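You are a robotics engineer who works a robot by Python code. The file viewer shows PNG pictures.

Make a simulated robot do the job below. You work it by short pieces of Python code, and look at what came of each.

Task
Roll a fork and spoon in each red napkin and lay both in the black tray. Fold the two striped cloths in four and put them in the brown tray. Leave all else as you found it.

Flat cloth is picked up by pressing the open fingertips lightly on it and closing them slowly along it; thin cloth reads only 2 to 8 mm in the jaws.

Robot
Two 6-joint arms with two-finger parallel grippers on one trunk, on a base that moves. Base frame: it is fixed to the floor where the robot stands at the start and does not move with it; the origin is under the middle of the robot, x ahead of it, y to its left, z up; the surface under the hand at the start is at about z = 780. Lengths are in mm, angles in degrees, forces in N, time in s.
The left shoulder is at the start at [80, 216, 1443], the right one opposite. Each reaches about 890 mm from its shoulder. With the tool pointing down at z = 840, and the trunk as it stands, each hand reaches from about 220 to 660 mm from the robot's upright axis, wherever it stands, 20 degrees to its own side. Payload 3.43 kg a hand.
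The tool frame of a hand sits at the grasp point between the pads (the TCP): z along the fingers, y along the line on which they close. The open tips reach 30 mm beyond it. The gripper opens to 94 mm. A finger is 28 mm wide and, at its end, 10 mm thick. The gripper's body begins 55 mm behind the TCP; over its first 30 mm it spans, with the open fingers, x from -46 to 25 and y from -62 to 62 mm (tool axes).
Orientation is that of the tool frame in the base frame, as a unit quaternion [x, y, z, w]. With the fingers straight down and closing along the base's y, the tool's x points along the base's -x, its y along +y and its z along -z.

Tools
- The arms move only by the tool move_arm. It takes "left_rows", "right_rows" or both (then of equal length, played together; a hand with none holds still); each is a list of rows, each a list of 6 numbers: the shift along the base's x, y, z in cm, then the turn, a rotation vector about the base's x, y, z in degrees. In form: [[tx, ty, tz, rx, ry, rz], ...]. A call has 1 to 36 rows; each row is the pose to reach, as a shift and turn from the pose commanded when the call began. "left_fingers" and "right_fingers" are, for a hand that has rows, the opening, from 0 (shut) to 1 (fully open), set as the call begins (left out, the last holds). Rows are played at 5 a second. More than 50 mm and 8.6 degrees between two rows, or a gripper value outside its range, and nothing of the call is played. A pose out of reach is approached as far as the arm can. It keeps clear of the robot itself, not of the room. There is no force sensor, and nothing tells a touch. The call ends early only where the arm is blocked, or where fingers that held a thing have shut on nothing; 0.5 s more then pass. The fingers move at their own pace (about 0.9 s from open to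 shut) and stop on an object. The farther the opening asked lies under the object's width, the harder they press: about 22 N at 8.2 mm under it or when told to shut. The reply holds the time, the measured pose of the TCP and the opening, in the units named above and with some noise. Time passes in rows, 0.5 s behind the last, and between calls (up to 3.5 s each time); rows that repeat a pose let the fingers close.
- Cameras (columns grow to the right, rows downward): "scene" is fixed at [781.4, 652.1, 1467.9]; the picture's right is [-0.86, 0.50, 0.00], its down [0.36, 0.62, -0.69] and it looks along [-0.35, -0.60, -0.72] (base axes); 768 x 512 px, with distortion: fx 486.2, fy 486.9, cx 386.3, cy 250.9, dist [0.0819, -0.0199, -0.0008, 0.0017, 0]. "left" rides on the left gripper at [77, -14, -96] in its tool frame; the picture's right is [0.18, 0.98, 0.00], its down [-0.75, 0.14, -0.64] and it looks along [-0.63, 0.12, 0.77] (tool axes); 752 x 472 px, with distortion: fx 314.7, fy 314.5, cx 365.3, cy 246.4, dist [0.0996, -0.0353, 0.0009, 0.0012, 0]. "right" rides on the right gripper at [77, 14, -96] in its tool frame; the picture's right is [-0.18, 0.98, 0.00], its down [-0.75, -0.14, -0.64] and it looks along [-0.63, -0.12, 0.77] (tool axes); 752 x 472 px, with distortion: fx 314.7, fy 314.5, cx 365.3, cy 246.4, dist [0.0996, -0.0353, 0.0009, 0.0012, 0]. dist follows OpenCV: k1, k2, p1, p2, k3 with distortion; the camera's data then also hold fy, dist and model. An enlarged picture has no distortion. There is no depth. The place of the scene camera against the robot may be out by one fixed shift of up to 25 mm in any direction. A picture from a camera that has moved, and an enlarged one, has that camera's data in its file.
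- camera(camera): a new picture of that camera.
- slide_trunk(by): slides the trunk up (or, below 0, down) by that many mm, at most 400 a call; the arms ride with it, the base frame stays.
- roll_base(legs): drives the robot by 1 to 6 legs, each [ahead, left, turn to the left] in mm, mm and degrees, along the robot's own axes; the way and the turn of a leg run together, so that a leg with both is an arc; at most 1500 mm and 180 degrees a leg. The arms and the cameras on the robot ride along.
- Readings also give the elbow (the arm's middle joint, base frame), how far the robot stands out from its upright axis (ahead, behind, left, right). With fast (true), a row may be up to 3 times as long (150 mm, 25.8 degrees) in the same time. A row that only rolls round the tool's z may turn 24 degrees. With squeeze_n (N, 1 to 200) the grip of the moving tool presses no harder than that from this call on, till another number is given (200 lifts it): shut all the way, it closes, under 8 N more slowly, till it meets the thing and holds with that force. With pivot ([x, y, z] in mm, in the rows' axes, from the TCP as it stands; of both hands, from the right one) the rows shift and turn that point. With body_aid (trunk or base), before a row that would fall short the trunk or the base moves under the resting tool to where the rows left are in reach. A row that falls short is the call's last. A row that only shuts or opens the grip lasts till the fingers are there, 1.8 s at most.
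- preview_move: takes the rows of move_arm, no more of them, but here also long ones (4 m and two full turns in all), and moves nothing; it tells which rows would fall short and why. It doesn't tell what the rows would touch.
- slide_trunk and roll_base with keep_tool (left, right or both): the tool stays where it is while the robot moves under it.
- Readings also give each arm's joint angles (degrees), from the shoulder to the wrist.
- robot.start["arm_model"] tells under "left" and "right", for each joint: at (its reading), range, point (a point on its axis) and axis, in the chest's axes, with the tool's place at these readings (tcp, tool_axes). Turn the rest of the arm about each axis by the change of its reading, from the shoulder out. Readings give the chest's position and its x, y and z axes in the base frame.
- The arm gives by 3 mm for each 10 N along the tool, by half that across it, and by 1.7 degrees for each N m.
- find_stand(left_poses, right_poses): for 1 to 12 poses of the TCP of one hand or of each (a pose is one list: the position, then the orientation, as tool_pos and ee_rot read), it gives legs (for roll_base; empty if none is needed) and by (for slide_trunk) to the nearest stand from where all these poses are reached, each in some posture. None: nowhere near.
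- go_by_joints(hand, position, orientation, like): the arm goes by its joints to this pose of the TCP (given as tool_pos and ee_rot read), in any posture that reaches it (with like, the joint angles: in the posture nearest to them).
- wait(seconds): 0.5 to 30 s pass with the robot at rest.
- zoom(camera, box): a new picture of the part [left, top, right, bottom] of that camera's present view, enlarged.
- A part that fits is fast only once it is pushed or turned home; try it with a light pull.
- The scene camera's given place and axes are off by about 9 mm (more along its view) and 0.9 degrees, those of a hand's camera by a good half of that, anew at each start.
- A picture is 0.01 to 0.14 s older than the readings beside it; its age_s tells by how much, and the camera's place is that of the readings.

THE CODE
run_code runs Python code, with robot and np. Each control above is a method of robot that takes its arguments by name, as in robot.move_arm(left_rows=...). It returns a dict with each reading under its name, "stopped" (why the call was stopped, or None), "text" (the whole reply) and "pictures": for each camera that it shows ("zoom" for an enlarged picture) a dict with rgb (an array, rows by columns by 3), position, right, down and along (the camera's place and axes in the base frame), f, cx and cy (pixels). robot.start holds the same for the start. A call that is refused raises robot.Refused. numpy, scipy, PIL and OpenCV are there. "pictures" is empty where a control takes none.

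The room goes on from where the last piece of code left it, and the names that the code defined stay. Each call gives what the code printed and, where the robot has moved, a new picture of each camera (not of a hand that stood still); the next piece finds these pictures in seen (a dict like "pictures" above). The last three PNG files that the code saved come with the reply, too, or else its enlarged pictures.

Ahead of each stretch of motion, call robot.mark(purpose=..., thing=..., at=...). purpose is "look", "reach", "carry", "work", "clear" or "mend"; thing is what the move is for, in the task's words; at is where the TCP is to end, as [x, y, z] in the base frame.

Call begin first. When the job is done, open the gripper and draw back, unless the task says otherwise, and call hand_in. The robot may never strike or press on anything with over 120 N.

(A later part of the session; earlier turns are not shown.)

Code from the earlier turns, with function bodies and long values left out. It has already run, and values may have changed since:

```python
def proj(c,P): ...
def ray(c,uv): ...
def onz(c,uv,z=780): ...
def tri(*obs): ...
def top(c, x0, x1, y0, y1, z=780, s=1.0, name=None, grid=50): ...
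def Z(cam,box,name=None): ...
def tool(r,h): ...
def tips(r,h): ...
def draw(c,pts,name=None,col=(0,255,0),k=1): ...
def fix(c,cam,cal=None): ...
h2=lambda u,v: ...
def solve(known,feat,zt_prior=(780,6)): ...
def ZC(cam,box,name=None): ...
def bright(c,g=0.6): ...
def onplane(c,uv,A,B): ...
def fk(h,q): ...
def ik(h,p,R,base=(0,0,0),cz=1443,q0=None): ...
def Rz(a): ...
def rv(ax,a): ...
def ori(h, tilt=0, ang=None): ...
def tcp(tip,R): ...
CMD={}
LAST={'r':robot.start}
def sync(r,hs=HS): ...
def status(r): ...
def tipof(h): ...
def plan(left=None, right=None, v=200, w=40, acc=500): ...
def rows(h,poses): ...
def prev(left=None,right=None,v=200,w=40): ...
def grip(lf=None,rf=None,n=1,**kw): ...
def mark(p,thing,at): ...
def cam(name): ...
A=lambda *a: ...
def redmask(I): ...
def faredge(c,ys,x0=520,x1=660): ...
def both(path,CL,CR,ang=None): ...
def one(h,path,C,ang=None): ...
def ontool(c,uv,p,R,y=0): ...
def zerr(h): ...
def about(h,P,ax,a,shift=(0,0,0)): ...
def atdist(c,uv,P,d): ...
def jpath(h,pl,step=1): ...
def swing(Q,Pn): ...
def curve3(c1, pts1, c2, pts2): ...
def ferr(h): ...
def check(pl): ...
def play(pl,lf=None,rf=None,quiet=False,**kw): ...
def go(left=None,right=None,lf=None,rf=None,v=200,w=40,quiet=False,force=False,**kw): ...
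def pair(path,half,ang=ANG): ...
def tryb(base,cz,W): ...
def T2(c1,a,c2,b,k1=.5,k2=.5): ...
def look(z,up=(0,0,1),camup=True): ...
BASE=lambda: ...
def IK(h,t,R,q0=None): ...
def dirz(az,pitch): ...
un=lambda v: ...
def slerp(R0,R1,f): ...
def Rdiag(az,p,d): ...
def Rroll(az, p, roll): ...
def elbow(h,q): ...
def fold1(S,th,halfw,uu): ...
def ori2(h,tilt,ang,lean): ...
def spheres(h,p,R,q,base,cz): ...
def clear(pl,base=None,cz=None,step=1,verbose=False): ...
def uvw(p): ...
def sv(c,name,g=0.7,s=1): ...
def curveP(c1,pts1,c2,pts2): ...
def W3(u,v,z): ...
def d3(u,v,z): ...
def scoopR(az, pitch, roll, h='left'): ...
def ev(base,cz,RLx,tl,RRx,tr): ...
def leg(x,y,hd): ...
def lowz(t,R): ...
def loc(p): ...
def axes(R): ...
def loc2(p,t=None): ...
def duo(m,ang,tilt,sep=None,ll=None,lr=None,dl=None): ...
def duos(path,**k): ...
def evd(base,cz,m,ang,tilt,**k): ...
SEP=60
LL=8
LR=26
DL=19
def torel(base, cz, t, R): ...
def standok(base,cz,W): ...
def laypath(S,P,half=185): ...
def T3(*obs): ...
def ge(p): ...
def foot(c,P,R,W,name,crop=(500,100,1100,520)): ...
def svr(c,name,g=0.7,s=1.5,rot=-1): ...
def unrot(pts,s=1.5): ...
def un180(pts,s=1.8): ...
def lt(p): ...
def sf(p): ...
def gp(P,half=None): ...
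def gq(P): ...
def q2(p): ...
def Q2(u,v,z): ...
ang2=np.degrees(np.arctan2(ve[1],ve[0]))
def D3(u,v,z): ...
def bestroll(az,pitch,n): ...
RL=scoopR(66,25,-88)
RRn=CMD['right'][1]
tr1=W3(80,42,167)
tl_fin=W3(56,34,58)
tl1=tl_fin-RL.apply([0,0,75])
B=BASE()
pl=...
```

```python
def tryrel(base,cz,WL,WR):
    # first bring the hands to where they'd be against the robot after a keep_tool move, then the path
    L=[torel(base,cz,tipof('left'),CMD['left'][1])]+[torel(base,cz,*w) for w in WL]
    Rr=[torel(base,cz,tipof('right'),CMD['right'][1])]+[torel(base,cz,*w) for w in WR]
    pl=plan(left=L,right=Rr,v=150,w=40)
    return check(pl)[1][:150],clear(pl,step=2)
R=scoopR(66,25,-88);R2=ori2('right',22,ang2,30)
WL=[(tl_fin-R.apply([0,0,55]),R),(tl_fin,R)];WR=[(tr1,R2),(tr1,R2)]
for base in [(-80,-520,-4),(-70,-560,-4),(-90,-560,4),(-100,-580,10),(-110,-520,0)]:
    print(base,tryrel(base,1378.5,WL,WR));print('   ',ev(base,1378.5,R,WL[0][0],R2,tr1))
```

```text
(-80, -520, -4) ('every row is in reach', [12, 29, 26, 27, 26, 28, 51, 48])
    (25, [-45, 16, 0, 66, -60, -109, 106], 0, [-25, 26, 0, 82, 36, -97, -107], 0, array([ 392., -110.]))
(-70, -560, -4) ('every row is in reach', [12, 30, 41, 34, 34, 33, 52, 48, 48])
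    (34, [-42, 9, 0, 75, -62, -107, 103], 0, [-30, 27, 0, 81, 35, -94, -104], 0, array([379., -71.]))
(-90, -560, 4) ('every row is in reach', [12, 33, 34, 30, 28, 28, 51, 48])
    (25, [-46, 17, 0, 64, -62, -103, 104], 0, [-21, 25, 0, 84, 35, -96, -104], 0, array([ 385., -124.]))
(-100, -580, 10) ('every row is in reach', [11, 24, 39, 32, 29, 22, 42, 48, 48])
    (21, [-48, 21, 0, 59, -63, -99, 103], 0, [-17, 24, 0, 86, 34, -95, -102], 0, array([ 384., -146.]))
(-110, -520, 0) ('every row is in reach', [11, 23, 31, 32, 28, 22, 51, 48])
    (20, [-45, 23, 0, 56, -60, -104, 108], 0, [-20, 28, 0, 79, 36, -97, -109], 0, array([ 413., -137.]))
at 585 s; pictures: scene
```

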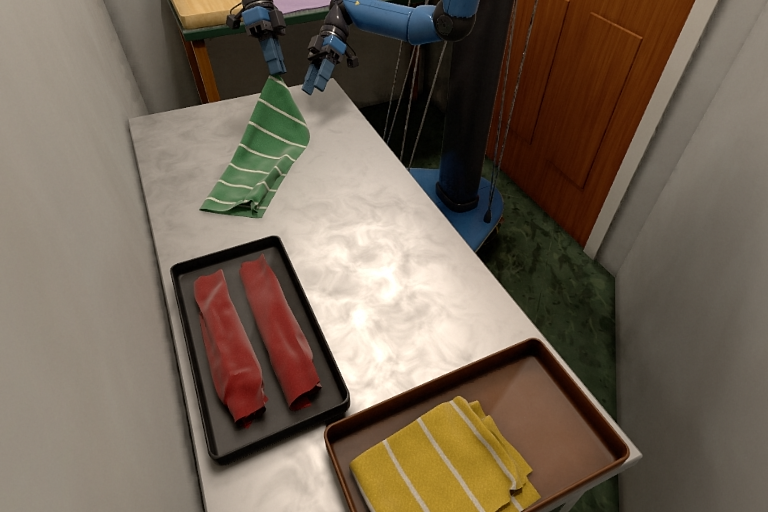

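```python
RL=scoopR(64,25,-88);RR=ori2('right',22,ang2,30)
tl1=tl_fin-RL.apply([0,0,62])
mark('reach','green striped cloth, open corners',tcp(tl1,RL))
r=robot.roll_base(legs=[leg(-78,-545,-3)],keep_tool='both');print(r['stopped']);sync(r);status(r)
pl=plan(left=[(tl1,RL)],right=[(tr1,RR)],v=80,w=30)
ok,t=check(pl);print(t[:200],clear(pl),uvw(tl1))
if ok and min(clear(pl))>=8:
    r=play(pl,lf=76);sync(LAST['r'])
```

```text
None
t=587.4 stop=None base=[-75.8, -546.3, -3.0] cz=1378
 left tip=[ 370.2 -460.6  843.3] gap=50.1 err=[0. 0. 0.] 0.0deg q=[-48  -6   0  95 -57 -88  54]
 right tip=[ 453.4 -445.3  913.3] gap=9.2 err=[0. 0. 0.] 0.0deg q=[ -25   22    0   84   33  -88 -112]
every row is in reach [38, 36, 33, 30, 29, 28, 29, 30, 29, 27, 26, 26, 26] [ 78.2 -17.6  84.2]
t=590.9 stop=None base=[-75.8, -546.4, -3.0] cz=1378
 left tip=[ 391.  -456.   865.6] gap=76.0 err=[ 0.1 -0.9  0.2] 0.3deg q=[ -45   11    0   73  -62 -107  103]
 right tip=[ 437.3 -418.   947.6] gap=9.2 err=[ 0.2 -0.3 -0.4] 0.2deg q=[ -27   26    0   82   35  -96 -105]
at 591 s; pictures: scene, right, left
```

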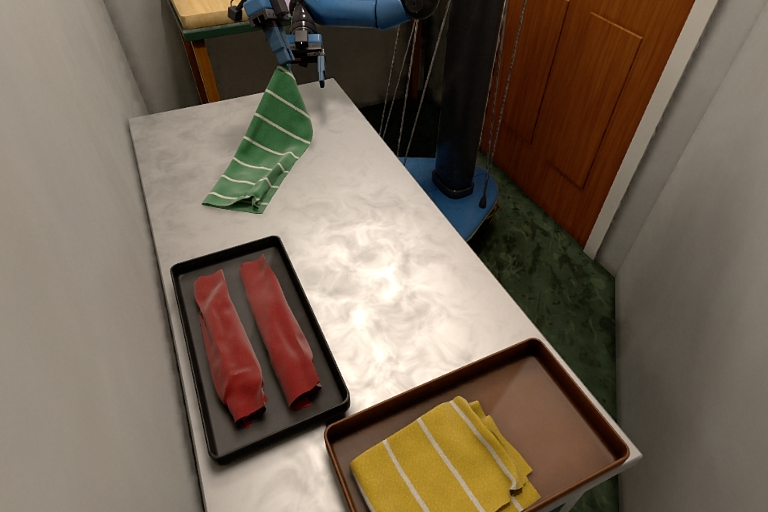

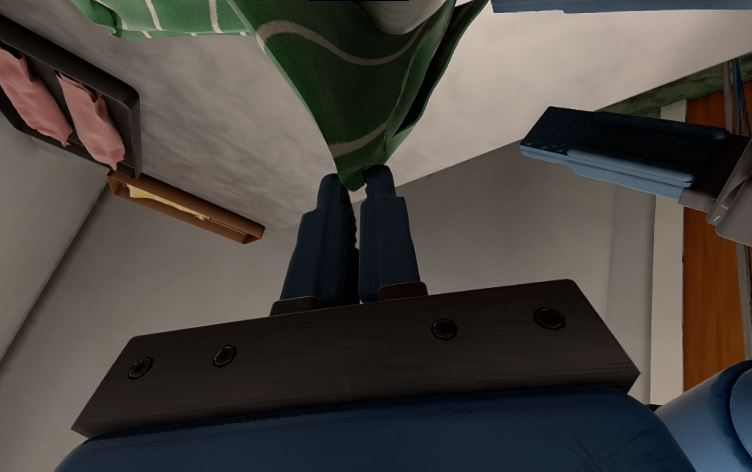

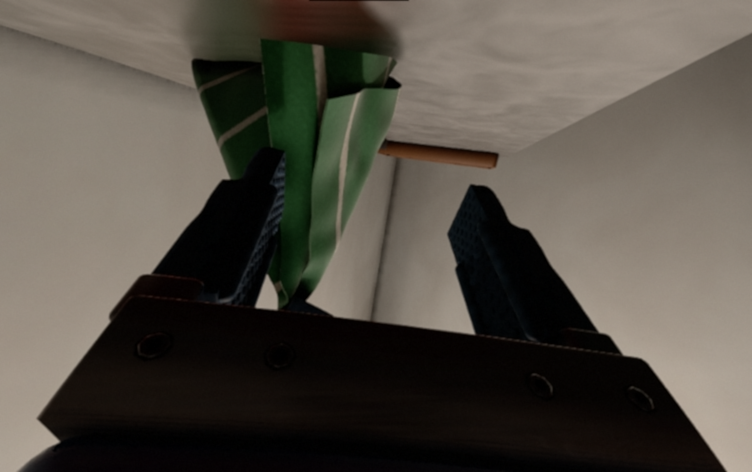

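```python
zl=ZC('left',[170,10,520,330]); zr=ZC('right',[300,0,560,200]); zs=ZC('scene',[200,30,380,220])
sv(zl,'l.png',0.65,1.6);sv(zr,'r.png',0.55,1.6);sv(zs,'s.png',0.8,1.3)
print(uvw(zl['position']),uvw(zr['position']))
```

```text
[ 146.4 -139.    70.1] [210.1   2.2 227.6]
at 591 s; pictures: l.png, r.png, s.png
```

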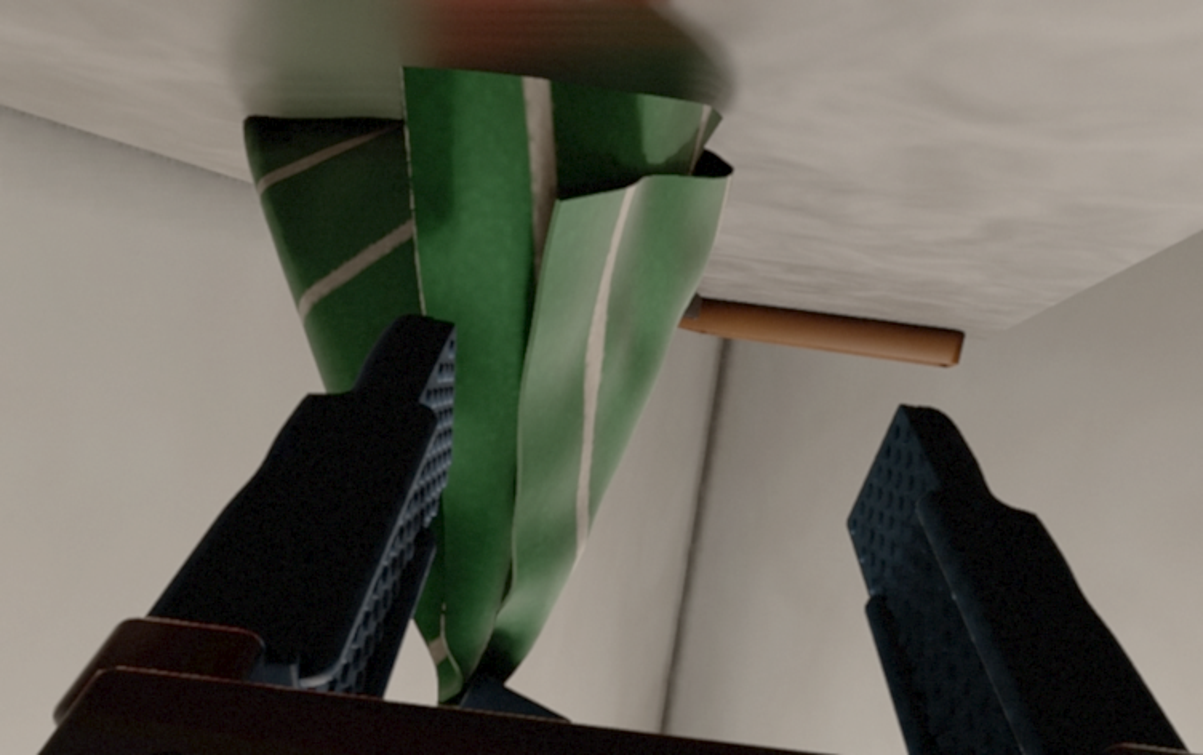

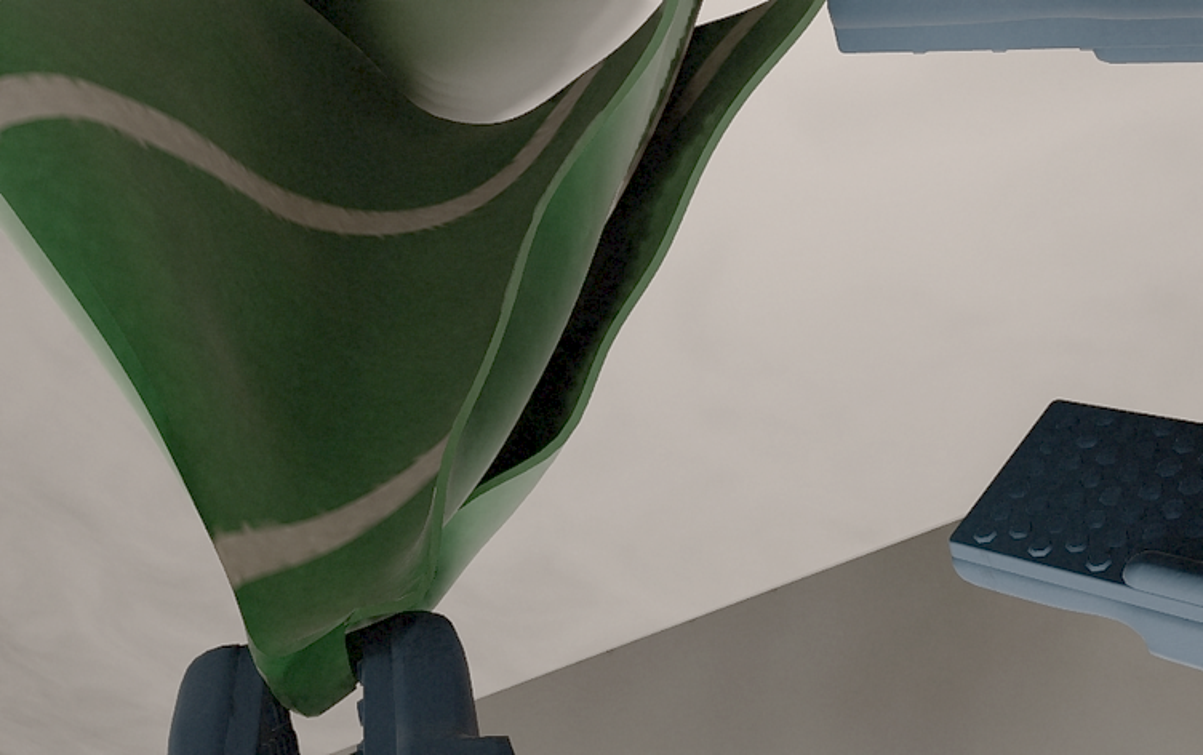

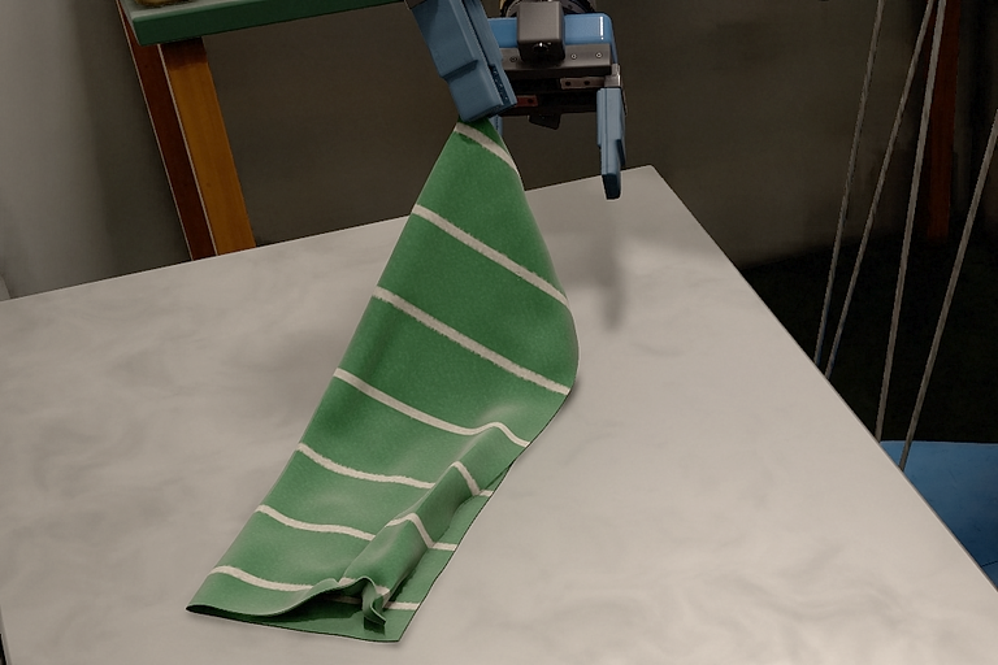

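```python
s=1/1.6
S=lambda L:[(a*s,b*s) for a,b in L]
def tl_(p,h='left'):
    P,R=CMD[h];return np.round(R.inv().apply(np.array(p)-tipof(h)),1)
ebr=S([(720,-90),(668,0),(630,70),(575,150),(540,210),(515,270),(490,350),(450,440),(435,520)])
etr=S([(880,-80),(822,0),(780,55),(735,105),(700,160),(660,260),(615,335),(585,405),(560,445),(520,470),(470,497)])
print('bottom')
for p,e in curveP(zl,S([(403,67),(408,140),(414,220),(423,310),(441,550),(443,610)]),zr,ebr): print(uvw(p),tl_(p),e)
print('top')
for p,e in curveP(zl,S([(556,201),(545,260),(530,330),(520,400),(516,480),(512,560),(502,605)]),zr,etr): print(uvw(p),tl_(p),e)
print('top stripe')
for p,e in curveP(zl,S([(631,187),(610,260),(596,350)]),zr,S([(800,-30),(762,8),(720,60),(680,115)])): print(uvw(p),tl_(p),e)
print('bot stripe')
for p,e in curveP(zl,S([(538,78),(543,150),(543,220)]),zr,S([(720,-60),(695,10),(660,100),(620,195)])): print(uvw(p),tl_(p),e)
print('bot stripe2 end')
for p,e in curveP(zl,S([(707,106)]),zr,S([(597,68),(570,110)])): print(uvw(p),tl_(p),e)
```

```text
bottom
[107.4  24.4  36.8] [ 30.3 -43.9  45.2] 16.3
[108.9  24.1  46.3] [ 22.  -44.9  40.4] 12.5
[110.9  23.3  57.6] [ 12.4 -46.   34.3] 8.1
[113.1  21.7  71. ] [  1.1 -47.1  26.6] 2.7
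[106.   33.  122.2] [-50.8 -43.3  17.1] 0.1
[104.1  34.4 137.8] [-65.8 -41.7  12.5] 0.0
top
[95.6  4.4 47.9] [ 26.6 -25.1  28.1] 1.1
[96.9  6.1 57.6] [ 17.3 -26.6  25. ] 0.1
[97.2 10.1 70.4] [  4.1 -28.   22.9] 0.0
[96.  16.2 84.6] [-11.4 -28.8  22.5] 0.1
[ 94.1  19.6 102.1] [-28.8 -27.8  18.6] 0.1
[ 91.6  24.1 121.9] [-48.9 -26.7  15. ] 0.0
[ 90.4  32.3 136. ] [-65.2 -28.2  16.4] 0.0
top stripe
[76.  18.4 39.3] [ 26.2 -12.5  50.4] 0.0
[76.6 23.2 53.6] [ 11.4 -14.5  48.2] 0.0
[80.6 22.9 70.7] [ -3.5 -17.6  39.4] 3.5
bot stripe
[87.7 26.7 26.8] [ 35.8 -26.9  58.4] 8.5
[89.4 25.5 37.3] [ 27.  -27.7  52.3] 4.1
[92.1 23.8 48.5] [ 17.9 -29.2  45.3] 0.1
bot stripe2 end
[45.1 47.6 11.2] [35.9  4.1 97.7] 0.0
at 591 s; pictures: none, as the robot has not moved
```

```python
t0=tipof('left');RL=CMD['left'][1]
w1=t0+RL.apply([0,-21,12]);w2=t0+RL.apply([2,-27,54])
print(uvw(w2),lowz(w2,RL))
pl=plan(left=[(w1,RL),(w2,RL)],v=60,w=30);ok,t=check(pl);print(t[:200],clear(pl))
if ok and min(clear(pl))>=8:
    mark('reach','green striped cloth, open corners',tcp(w2,RL))
    play(pl)
    zl=ZC('left',[170,10,560,340]);sv(zl,'l.png',0.65,1.4);cr=cam('right');sv(cr,'r.png',0.6,1.4)
```

```text
[84.8 36.5 59.3] (70, 42)
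every row is in reach [27, 28, 30, 32, 38, 44, 49, 50, 50, 50]
t=593.0 stop=None base=[-75.8, -546.3, -3.0] cz=1378
 left tip=[ 436.3 -423.9  840.5] gap=76.0 err=[0.1 1.  0.1] 0.1deg q=[-38  14   0  64 -63 -98 104]
 right tip=[ 437.3 -418.1  947.5] gap=9.2 err=[ 0.  -0.1 -0.1] 0.0deg q=[ -27   26    0   82   35  -96 -105]
at 593 s; pictures: scene, left, l.png, r.png
```

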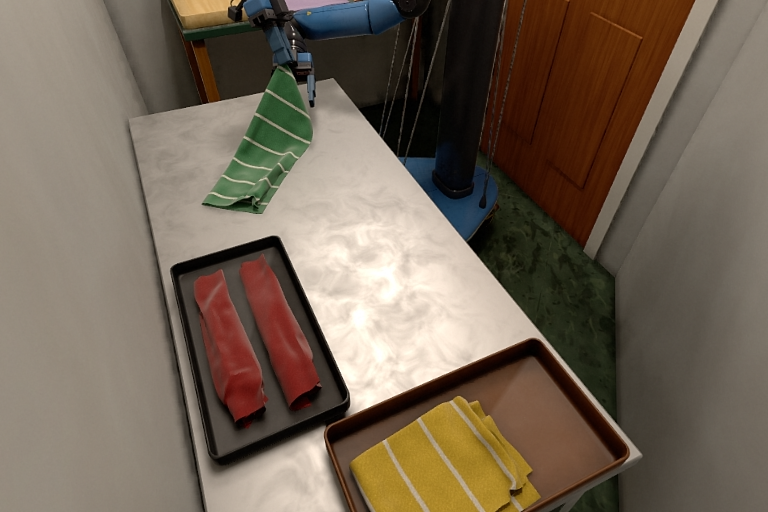

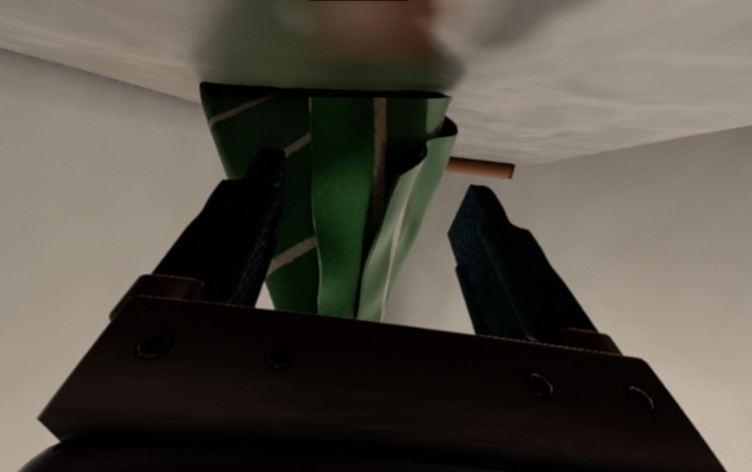

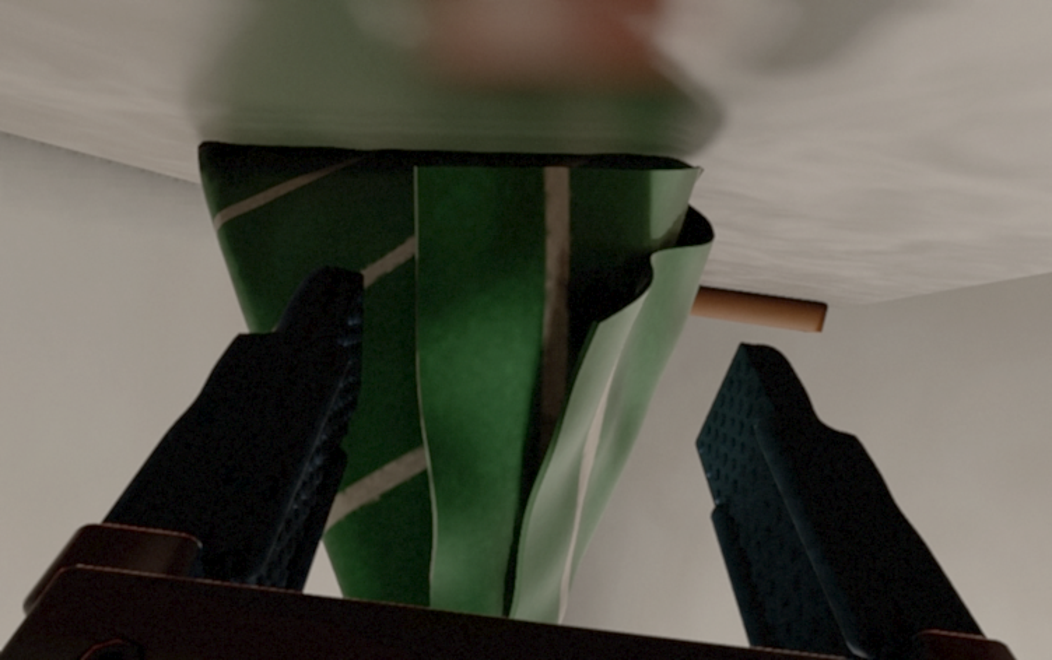

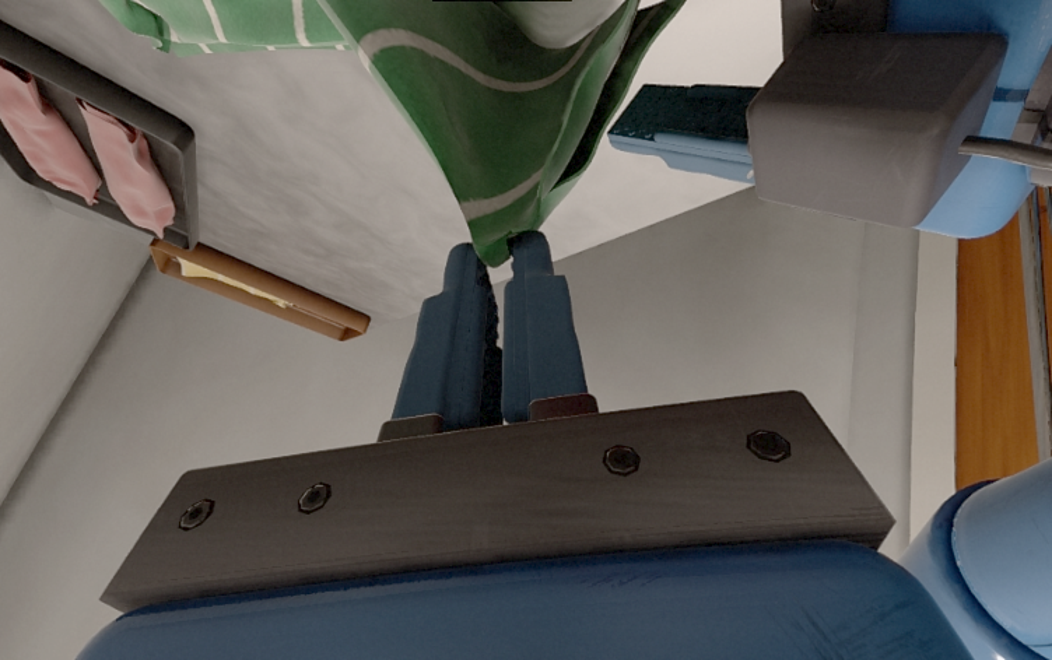

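```python
zp=dict(ZC('left',[170,10,520,330]));zp['position']=W3(146.4,-139,70.1)
for n,a,b in (('bot corner',(403,67),(415,166)),('top corner',(556,201),(595,323)),('bot stripe',(538,78),(557,167)),('top stripe',(631,187),(642,296))):
    p=T3((zp,a,1/1.6),(zl,b,1/1.4));print(n,uvw(p),tl_(p))
```

```text
[ 445.5 -466.1  810.7] [0.2 0.2]
bot corner [122.1  16.7  29.7] [ 39.8 -27.8 -17.5]
[ 416.7 -459.3  829. ] [0.2 0.2]
top corner [98.2 -0.7 48. ] [ 26.9   1.5 -31.1]
[ 431.6 -445.2  805.4] [0. 0.]
bot stripe [97.2 19.8 24.4] [40.  -6.1 -3.8]
[ 414.9 -435.7  822.6] [1.4 1.4]
top stripe [79.1 13.3 41.6] [24.6 13.6 -9.9]
at 593 s; pictures: 1029_zoom.png
```

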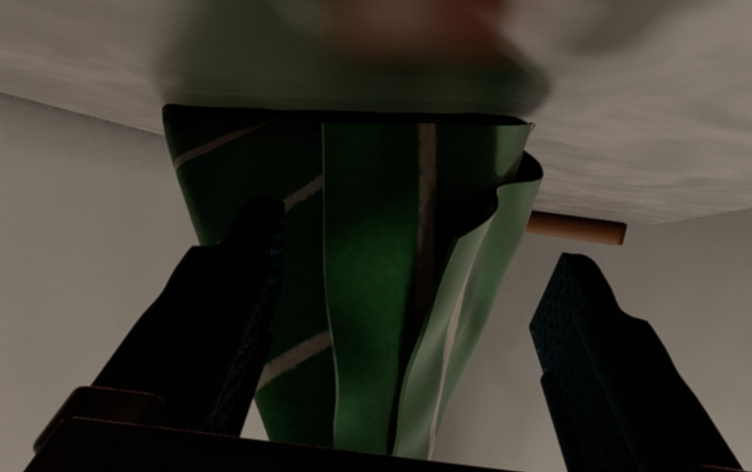

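```python
mark('work','green striped cloth, grip open corners',CMD['left'][0])
grip(lf=0,n=2)
zl=ZC('left',[200,30,560,340]);sv(zl,'l.png',0.65,1.4);cr=cam('right');sv(cr,'r.png',0.6,1.4)
```

```text
t=594.9 stop=None base=[-75.8, -546.4, -3.0] cz=1378
 left tip=[ 436.3 -424.3  839.8] gap=7.6 err=[ 0.1  0.7 -0.5] 0.2deg q=[-38  15   0  64 -63 -98 105]
 right tip=[ 437.2 -418.   947.5] gap=9.2 err=[-0.1  0.  -0.1] 0.0deg q=[ -27   26    0   82   35  -96 -105]
at 595 s; pictures: scene, left, l.png, r.png
```

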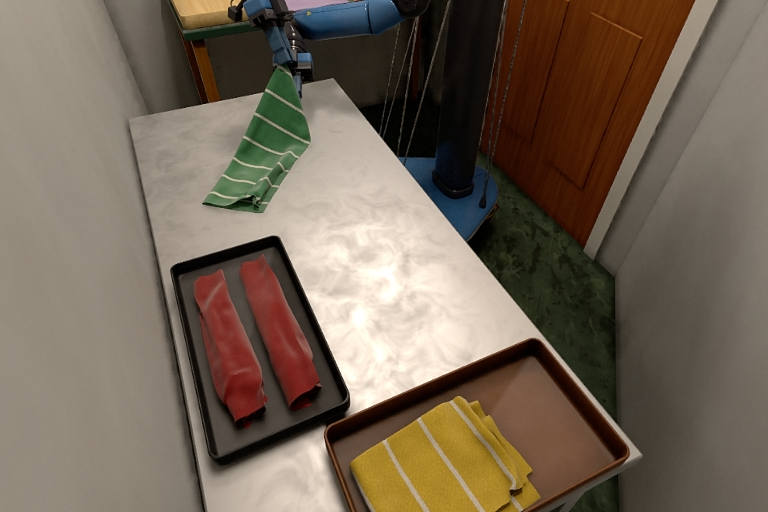

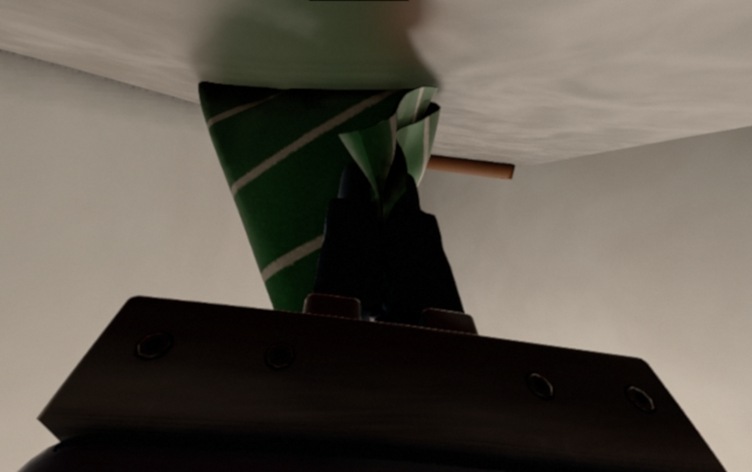

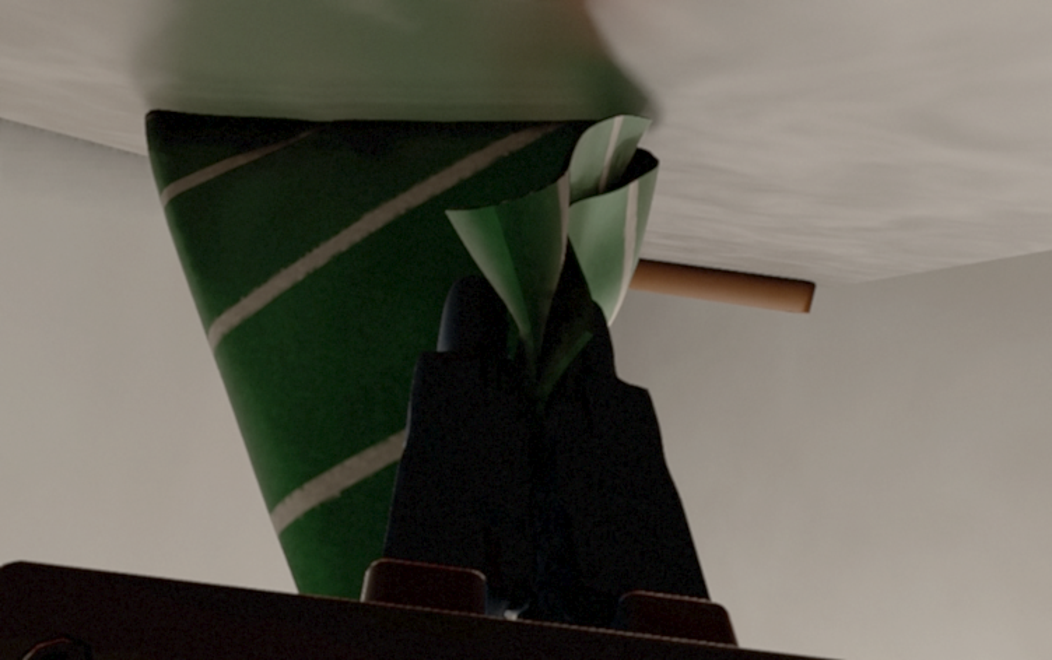

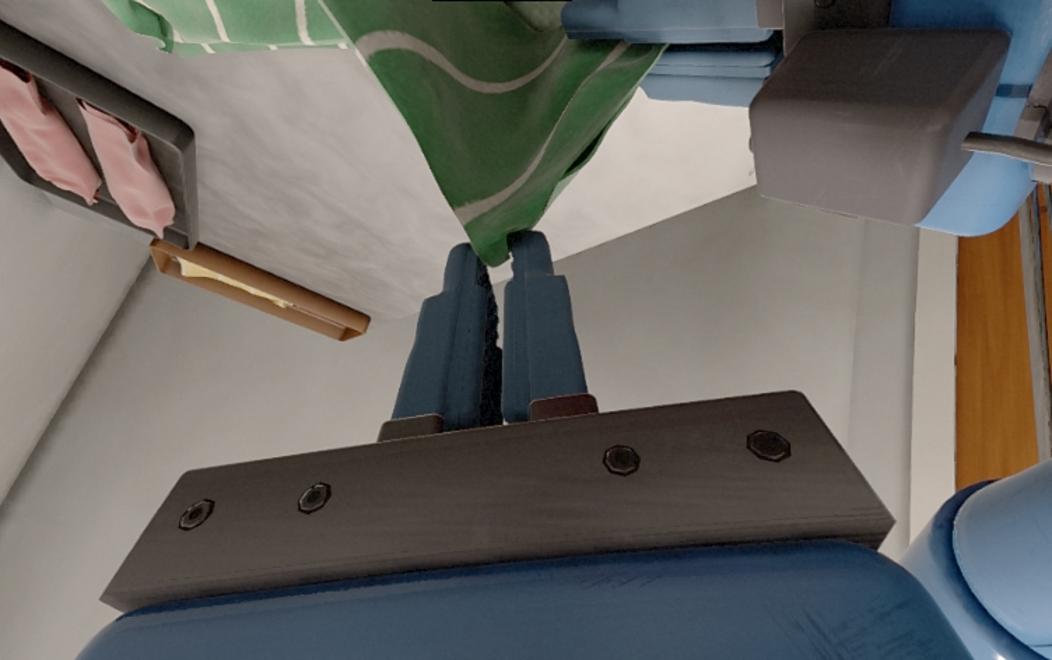

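```python
print('old',SEP,LL,LR,DL)
SEP,LL,LR,DL=100,8,20,0
TA=-4.5
LAY=[((345,458,1245),TA,60),((345,458,1195),TA,58),((415,453,1140),TA,55),((515,445,1078),TA,52),((625,437,995),TA,52),((570,441,950),TA,48),((505,446,912),TA,42),((452,450,862),TA,35),((425,452,815),TA,33)]
def score(base,cz,path,verbose=False):
    ql=np.array([-10,20,0,90,30,-90,0.]);qr=np.array([-40,20,0,90,40,-90,-100.]);m=[]
    for i,p in enumerate(path):
        (a,Ra),(b,Rb)=duo(*p)
        ql,el=ik('left',tcp(a,Ra),Ra,base,cz,ql);qr,er=ik('right',tcp(b,Rb),Rb,base,cz,qr)
        Sl=spheres('left',tcp(a,Ra),Ra,ql,base,cz);Sr=spheres('right',tcp(b,Rb),Rb,qr,base,cz)
        c=min(np.linalg.norm(x[0]-y[0])-x[1]-y[1] for x in Sl for y in Sr)
        if verbose: print(p[0],np.round(ql).astype(int),round(el),np.round(qr).astype(int),round(er),round(c))
        m.append([c,max(el,er),qr[0],max(abs(ql[5]),abs(qr[5])),min(ql[3],qr[3]),max(ql[3],qr[3])])
    m=np.array(m);return np.round([m[:,0].min(),m[:,1].max(),m[:,2].min(),m[:,3].max(),m[:,4].min(),m[:,5].max()]).astype(int).tolist()
sub=[LAY[i] for i in (0,2,4,6,8)]
for base in [(-45,-25,35),(-45,-25,45),(-10,15,36),(-10,15,45),(25,50,40),(25,50,50)]:
    for cz in (1378,1440):
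        print(base,cz,score(base,cz,sub))
```

```text
old 60 8 26 19
(-45, -25, 35) 1378 [51, 29, -55, 105, 2, 113]
(-45, -25, 35) 1440 [51, 25, -55, 100, 2, 111]
(-45, -25, 45) 1378 [51, 36, -47, 104, 2, 107]
(-45, -25, 45) 1440 [51, 56, -47, 100, 12, 105]
(-10, 15, 36) 1378 [51, 0, -59, 108, 51, 123]
(-10, 15, 36) 1440 [51, 0, -59, 103, 34, 122]
(-10, 15, 45) 1378 [51, 0, -52, 109, 26, 117]
(-10, 15, 45) 1440 [51, 17, -52, 105, 2, 115]
(25, 50, 40) 1378 [51, 0, -61, 111, 64, 130]
(25, 50, 40) 1440 [51, 0, -61, 108, 52, 129]
(25, 50, 50) 1378 [51, 0, -55, 114, 47, 125]
(25, 50, 50) 1440 [51, 0, -55, 111, 26, 123]
at 595 s; pictures: none, as the robot has not moved
```

```python
B=BASE();CZ=LAST['r']['chest position'][2]
def relmid(base,ahead,left,z): 
    p=Rz(base[2]).apply([ahead,left,0]);return A(base[0]+p[0],base[1]+p[1],z)
STAND=(-18,8,43)
m0=Rz(-STAND[2]).apply(A(*LAY[0][0])-A(STAND[0],STAND[1],0));print('hang rel',m0)
hang=relmid(B,m0[0],m0[1],1245);hang_ang=B[2]+TA-STAND[2];print(hang,hang_ang)
L=[(W3(38,45,122),scoopR(54,28,-52)),(W3(14,55,212),scoopR(44,32,-18))]
Rr=[(W3(97,47,200),ori2('right',34,ang2,28)),(W3(108,55,243),ori2('right',46,ang2,24))]
up=[(W3(60,80,315),34,56),(W3(55,110,400),16,60),(A(505,-385,1240),-8,60),(hang,hang_ang,60)]
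d=duos(up);L+=d['left'];Rr+=d['right']
pl=plan(left=L,right=Rr,v=130,w=35)
print(len(pl['left']),check(pl)[1][:300]);c=clear(pl,step=2,verbose=True)
print([round(np.linalg.norm((a+Ra.apply([0,0,30]))-(b+Rb.apply([0,0,30])))) for (a,Ra),(b,Rb) in zip(pl['left'],pl['right'])])
def prevlay(stand,cz,path):
    d=duos(path);LL_=L+[torel(stand,cz,*w) for w in d['left']];RR_=Rr+[torel(stand,cz,*w) for w in d['right']]
    return robot.preview_move(left_rows=rows('left',[(tcp(*w),w[1]) for w in LL_]),right_rows=rows('right',[(tcp(*w),w[1]) for w in RR_]))['text'][:300]
for st in [STAND,(-10,15,46),(-25,0,42)]:
    print(st,score(st,CZ,sub),prevlay(st,CZ,LAY))
```

```text
hang rel [ 572.38065572   81.54376103 1245.        ]
[ 500.06389863 -494.92408082 1245.        ] -50.5
33 left hand would fall short: row 20, 21, 22, 23, 24, 25 (row 20: joint 3 at its end (1 is at the shoulder); short by 23.0 mm and 4.0 degrees; another posture of the arm reaches the last pose; with body_aid the robot looks for a place from which the rows are in reach)
0 49 [0, 0] [-38  14   0  65 -63 -98 103] [ -27   27    0   82   35  -95 -105]
2 42 [0, 0] [-37   9   0  75 -64 -97  88] [ -27   25    0   85   36  -94 -106]
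4 35 [0, 0] [-37   4   0  86 -64 -96  70] [ -26   24    0   88   36  -93 -108]
6 32 [0, 0] [-36   0   0  95 -63 -95  51] [ -25   23    0   91   37  -91 -109]
8 36 [0, 0] [-34  -4   0 104 -62 -94  33] [ -25   22    0   94   37  -89 -110]
10 42 [0, 0] [-33  -6   0 113 -60 -93  14] [ -24   20    0   97   37  -87 -111]
12 43 [0, 0] [-31  -7   0 121 -57 -93  -7] [ -24   19    0  100   37  -84 -111]
14 49 [0, 0] [-27  -9   0 132 -51 -90 -27] [ -25   19    0  104   35  -81 -109]
16 50 [0, 0] [-20  -7   0 140 -40 -89 -49] [ -27   19    0  109   31  -79 -104]
18 53 [0, 0] [-10  -3   0 147 -27 -90 -67] [-31  20   0 113  22 -78 -96]
20 53 [13, 0] [  0   5   0 147 -12 -94 -79] [-36  23   0 117   8 -80 -85]
22 49 [1, 0] [   9   14    0  147    7 -101  -88] [-41  28   0 119  -7 -85 -75]
24 51 [0, 0] [  14   23    0  141   23 -105  -93] [-45  32   0 119 -21 -91 -67]
26 51 [0, 0] [  16   27    0  134   36 -104  -98] [-48  33   0 117 -36 -94 -60]
28 49 [0, 0] [  15   30    0  127   46 -104 -105] [-51  34   0 115 -49 -99 -53]
30 50 [0, 0] [  11   33    0  119   53 -105 -111] [ -52   35    0  113  -60 -105  -48]
32 51 [0, 0] [  10   35    0  116   56 -105 -113] [ -53   36    0  112  -64 -107  -46]
32 51 [0, 0] [  10   35    0  116   56 -105 -113] [ -53   36    0  112  -64 -107  -46]
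[107, 105, 102, 100, 99, 98, 98, 98, 97, 96, 96, 97, 98, 100, 101, 101, 100, 100, 101, 101, 101, 99, 98, 98, 100, 100, 100, 99, 98, 98, 98, 99, 100]
(-18, 8, 43) [51, 0, -53, 107, 22, 116] left hand would fall short: row 4, 5, 14 (row 4: joint 3 at its end (1 is at the shoulder); short by 58.0 mm and 12.0 degrees; the last pose is in reach with the trunk moved by -100.0 mm; with body_aid the robot looks for a place from which the rows are in reach)
(-10, 15, 46) [51, 0, -52, 109, 18, 116] left hand would fall short: row 4, 5, 13 (row 4: joint 3 at its end (1 is at the shoulder); short by 58.0 mm and 12.0 degrees; the last pose is in reach with the trunk moved by -150.0 mm; with body_aid the robot looks for a place from which the rows are in reach)
(-25, 0, 42) [51, 32, -52, 106, 2, 115] left hand would fall short: row 4, 5, 14 (row 4: joint 3 at its end (1 is at the shoulder); short by 58.0 mm and 12.0 degrees; another posture of the arm reaches the last pose; with body_aid the robot looks for a place from which the rows are in reach)
at 600 s; pictures: scene
```

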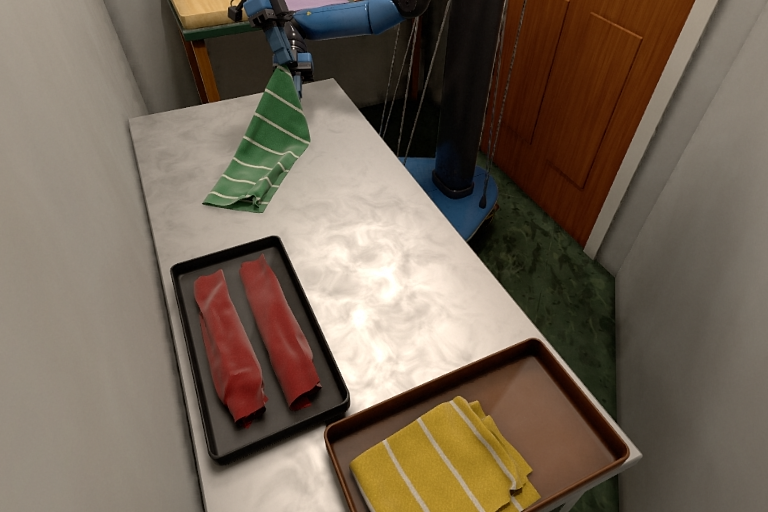

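```python
def mk(STAND):
    m0=Rz(-STAND[2]).apply(A(*LAY[0][0])-A(STAND[0],STAND[1],0))
    hang=relmid(B,m0[0],m0[1],1245);hang_ang=B[2]+TA-STAND[2]
    L=[(W3(42,48,122),scoopR(54,28,-52)),(W3(26,62,212),scoopR(44,36,-18))]
    Rr=[(W3(101,50,200),ori2('right',34,ang2,28)),(W3(120,62,243),ori2('right',44,ang2,24))]
    up=[(A(505,-380,1096),32,48),(A(545,-400,1181),12,50),(A(540,-440,1238),-18,55),(hang,hang_ang,60)]
    d=duos(up);return L+d['left'],Rr+d['right']
L,Rr=mk(STAND)
pl=plan(left=L,right=Rr,v=130,w=35)
print(len(pl['left']),check(pl)[1][:300]);c=clear(pl,step=3,verbose=True)
for st,cz in [(STAND,1378),(STAND,1335),((-5,20,44),1350),((-10,15,43),1340)]:
    print(st,cz,score(st,cz,sub),prevlay(st,cz,LAY))
score(STAND,1335,LAY,True)
```

```text
33 every row is in reach
0 49 [0, 0] [-38  14   0  65 -63 -98 103] [ -27   27    0   82   35  -95 -105]
3 38 [0, 0] [-37   6   0  80 -64 -97  79] [ -26   25    0   86   36  -93 -107]
6 33 [0, 0] [-35   0   0  95 -63 -95  51] [ -25   23    0   90   37  -91 -109]
9 36 [0, 0] [-32  -4   0 108 -59 -93  21] [ -24   22    0   94   37  -88 -111]
12 41 [0, 0] [-29  -4   0 121 -53 -95 -10] [ -23   22    0   97   37  -86 -111]
15 53 [0, 0] [-18  -2   0 132 -38 -93 -42] [ -25   25    0   98   32  -84 -106]
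18 51 [0, 0] [ -8   9   0 135 -22 -99 -66] [-26  30   0 100  25 -84 -98]
21 51 [0, 0] [  -2   20    0  133   -8 -104  -79] [-28  33   0 106  12 -88 -84]
24 51 [0, 0] [   5   29    0  131   14 -107  -90] [-35  35   0 114 -10 -94 -69]
27 51 [0, 0] [   9   32    0  125   35 -105 -100] [-43  35   0 116 -35 -99 -58]
30 51 [0, 0] [  10   34    0  118   52 -105 -110] [ -51   35    0  114  -59 -105  -49]
32 51 [0, 0] [  10   35    0  116   56 -105 -113] [ -53   36    0  112  -64 -107  -46]
(-18, 8, 43) 1378 [51, 0, -53, 107, 22, 116] left hand would fall short: row 14 (row 14: the arm would meet the other arm; short by 56.0 mm and 286.0 degrees; the last pose is in reach with the trunk moved by -100.0 mm; with body_aid the robot looks for a place from which the rows are in reach)
(-18, 8, 43) 1335 [51, 0, -53, 110, 38, 116] left hand would fall short: row 14 (row 14: the arm would meet the other arm; short by 56.0 mm and 286.0 degrees; the last pose is in reach with the trunk moved by -50.0 mm; with body_aid the robot looks for a place from which the rows are in reach)
(-5, 20, 44) 1350 [51, 0, -54, 110, 43, 119] left hand would fall short: row 13 (row 13: the arm would meet the other arm; short by 59.0 mm and 290.0 degrees; the last pose is in reach with the trunk moved by -100.0 mm; with body_aid the robot looks for a place from which the rows are in reach)
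(-10, 15, 43) 1340 [51, 0, -54, 110, 43, 118] left hand would fall short: row 14 (row 14: the arm would meet the other arm; short by 56.0 mm and 286.0 degrees; the last pose is in reach with the trunk moved by -50.0 mm; with body_aid the robot looks for a place from which the rows are in reach)
(345, 458, 1245) [  10   41    0  116   57 -108 -108] 0 [ -53   41    0  113  -66 -110  -52] 0 51
(345, 458, 1195) [   9   35    0  116   54 -107 -113] 0 [ -52   36    0  113  -63 -108  -45] 0 51
(415, 453, 1140) [   1   35    0  104   45  -98 -119] 0 [ -42   29    0  113  -52 -102  -42] 0 51
(515, 445, 1078) [  -7   40    0   82   38  -84 -125] 0 [-28  26   0 107 -39 -91 -40] 0 51
(625, 437, 995) [ -14   55    0   38   41  -57 -139] 0 [-16  25   0  92 -32 -72 -39] 0 51
(570, 441, 950) [ -11   45    0   52   37  -65 -136] 0 [-21  20   0  92 -33 -73 -33] 0 51
(505, 446, 912) [  -8   36    0   64   33  -73 -134] 0 [-26  17   0  93 -31 -77 -26] 0 51
(452, 450, 862) [  -6   31    0   67   29  -77 -135] 0 [-30  15   0  91 -28 -77 -19] 0 51
(425, 452, 815) [  -5   29    0   64   29  -74 -139] 0 [-33  13   0  85 -28 -72 -13] 0 51
at 604 s; pictures: scene
```

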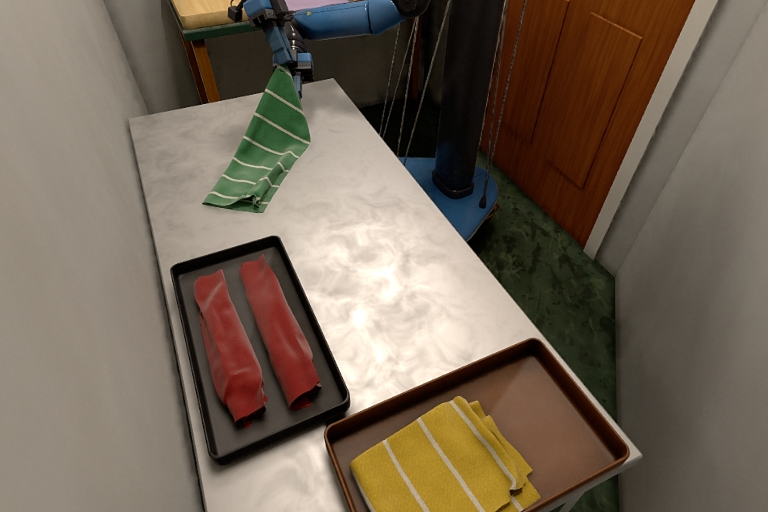

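```python
mark('carry','green striped cloth',tcp(*Rr[2]))
go(left=L[:3],right=Rr[:3],v=120,w=35)
zs=ZC('scene',[140,0,400,230]);sv(zs,'s.png',0.8,1.3)
```

```text
t=608.1 stop=None base=[-75.8, -546.3, -3.0] cz=1378
 left tip=[ 480.5 -339.3 1094.5] gap=7.6 err=[ 2.  -1.7 -1.5] 0.2deg q=[-10   7   0 134 -25 -98 -63]
 right tip=[ 528.1 -418.  1099.4] gap=8.5 err=[-3.   3.9  3.1] 1.3deg q=[ -26   29    0  100   28  -83 -100]
at 608 s; pictures: scene, right, left, s.png
```

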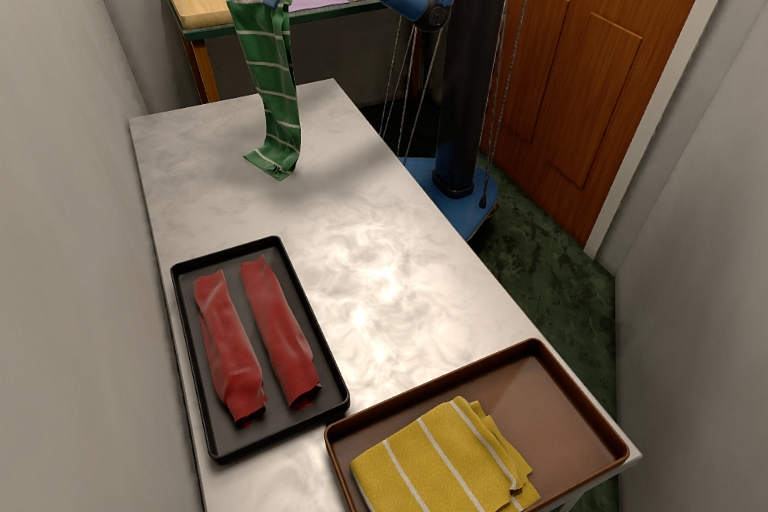

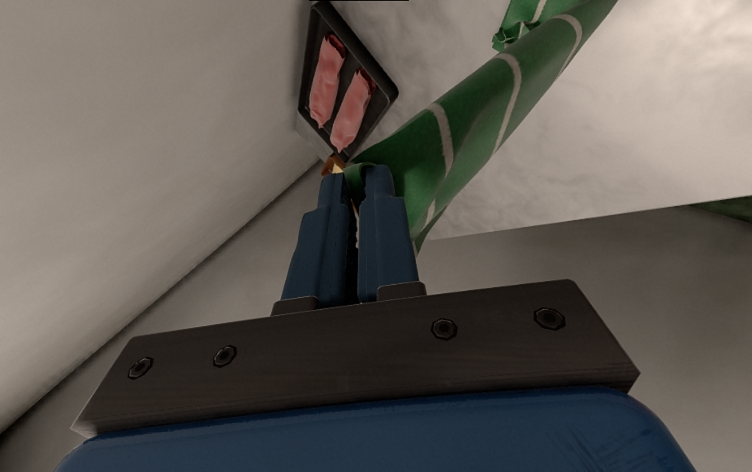

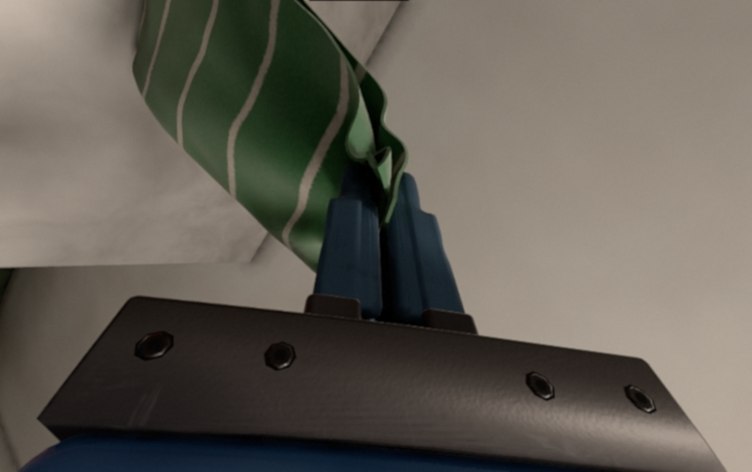

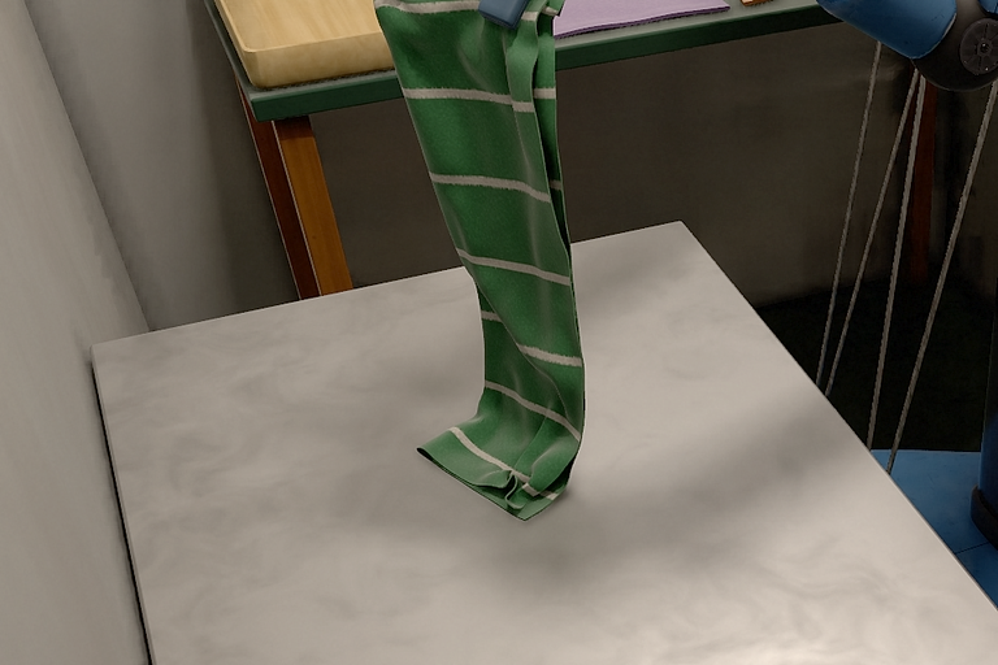

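```python
SEP=84
L,Rr=mk(STAND)
d0=duos([(A(512,-383,1110),29,48)])
pl=plan(left=d0['left']+L[3:],right=d0['right']+Rr[3:],v=[50,90,90,90],w=28)
ok,t=check(pl);c=clear(pl,step=2);print(t[:200],c)
if ok and min(c)>=8:
    mark('carry','green striped cloth',tcp(*Rr[-1]))
    play(pl)
    zs=ZC('scene',[140,0,400,230]);sv(zs,'s.png',0.8,1.3)
```

```text
every row is in reach [49, 37, 31, 33, 35, 35, 35, 35, 35, 35, 35, 35]
t=613.3 stop=None base=[-75.8, -546.3, -3.0] cz=1378
 left tip=[ 532.3 -468.  1244.6] gap=7.6 err=[-0.3  0.1 -0.4] 0.4deg q=[   9   34    0  118   55 -105 -112]
 right tip=[ 468.2 -521.8 1245. ] gap=8.4 err=[ 0.5 -0.2  0. ] 0.3deg q=[ -52   36    0  111  -64 -107  -45]
at 613 s; pictures: scene, right, left, s.png
```

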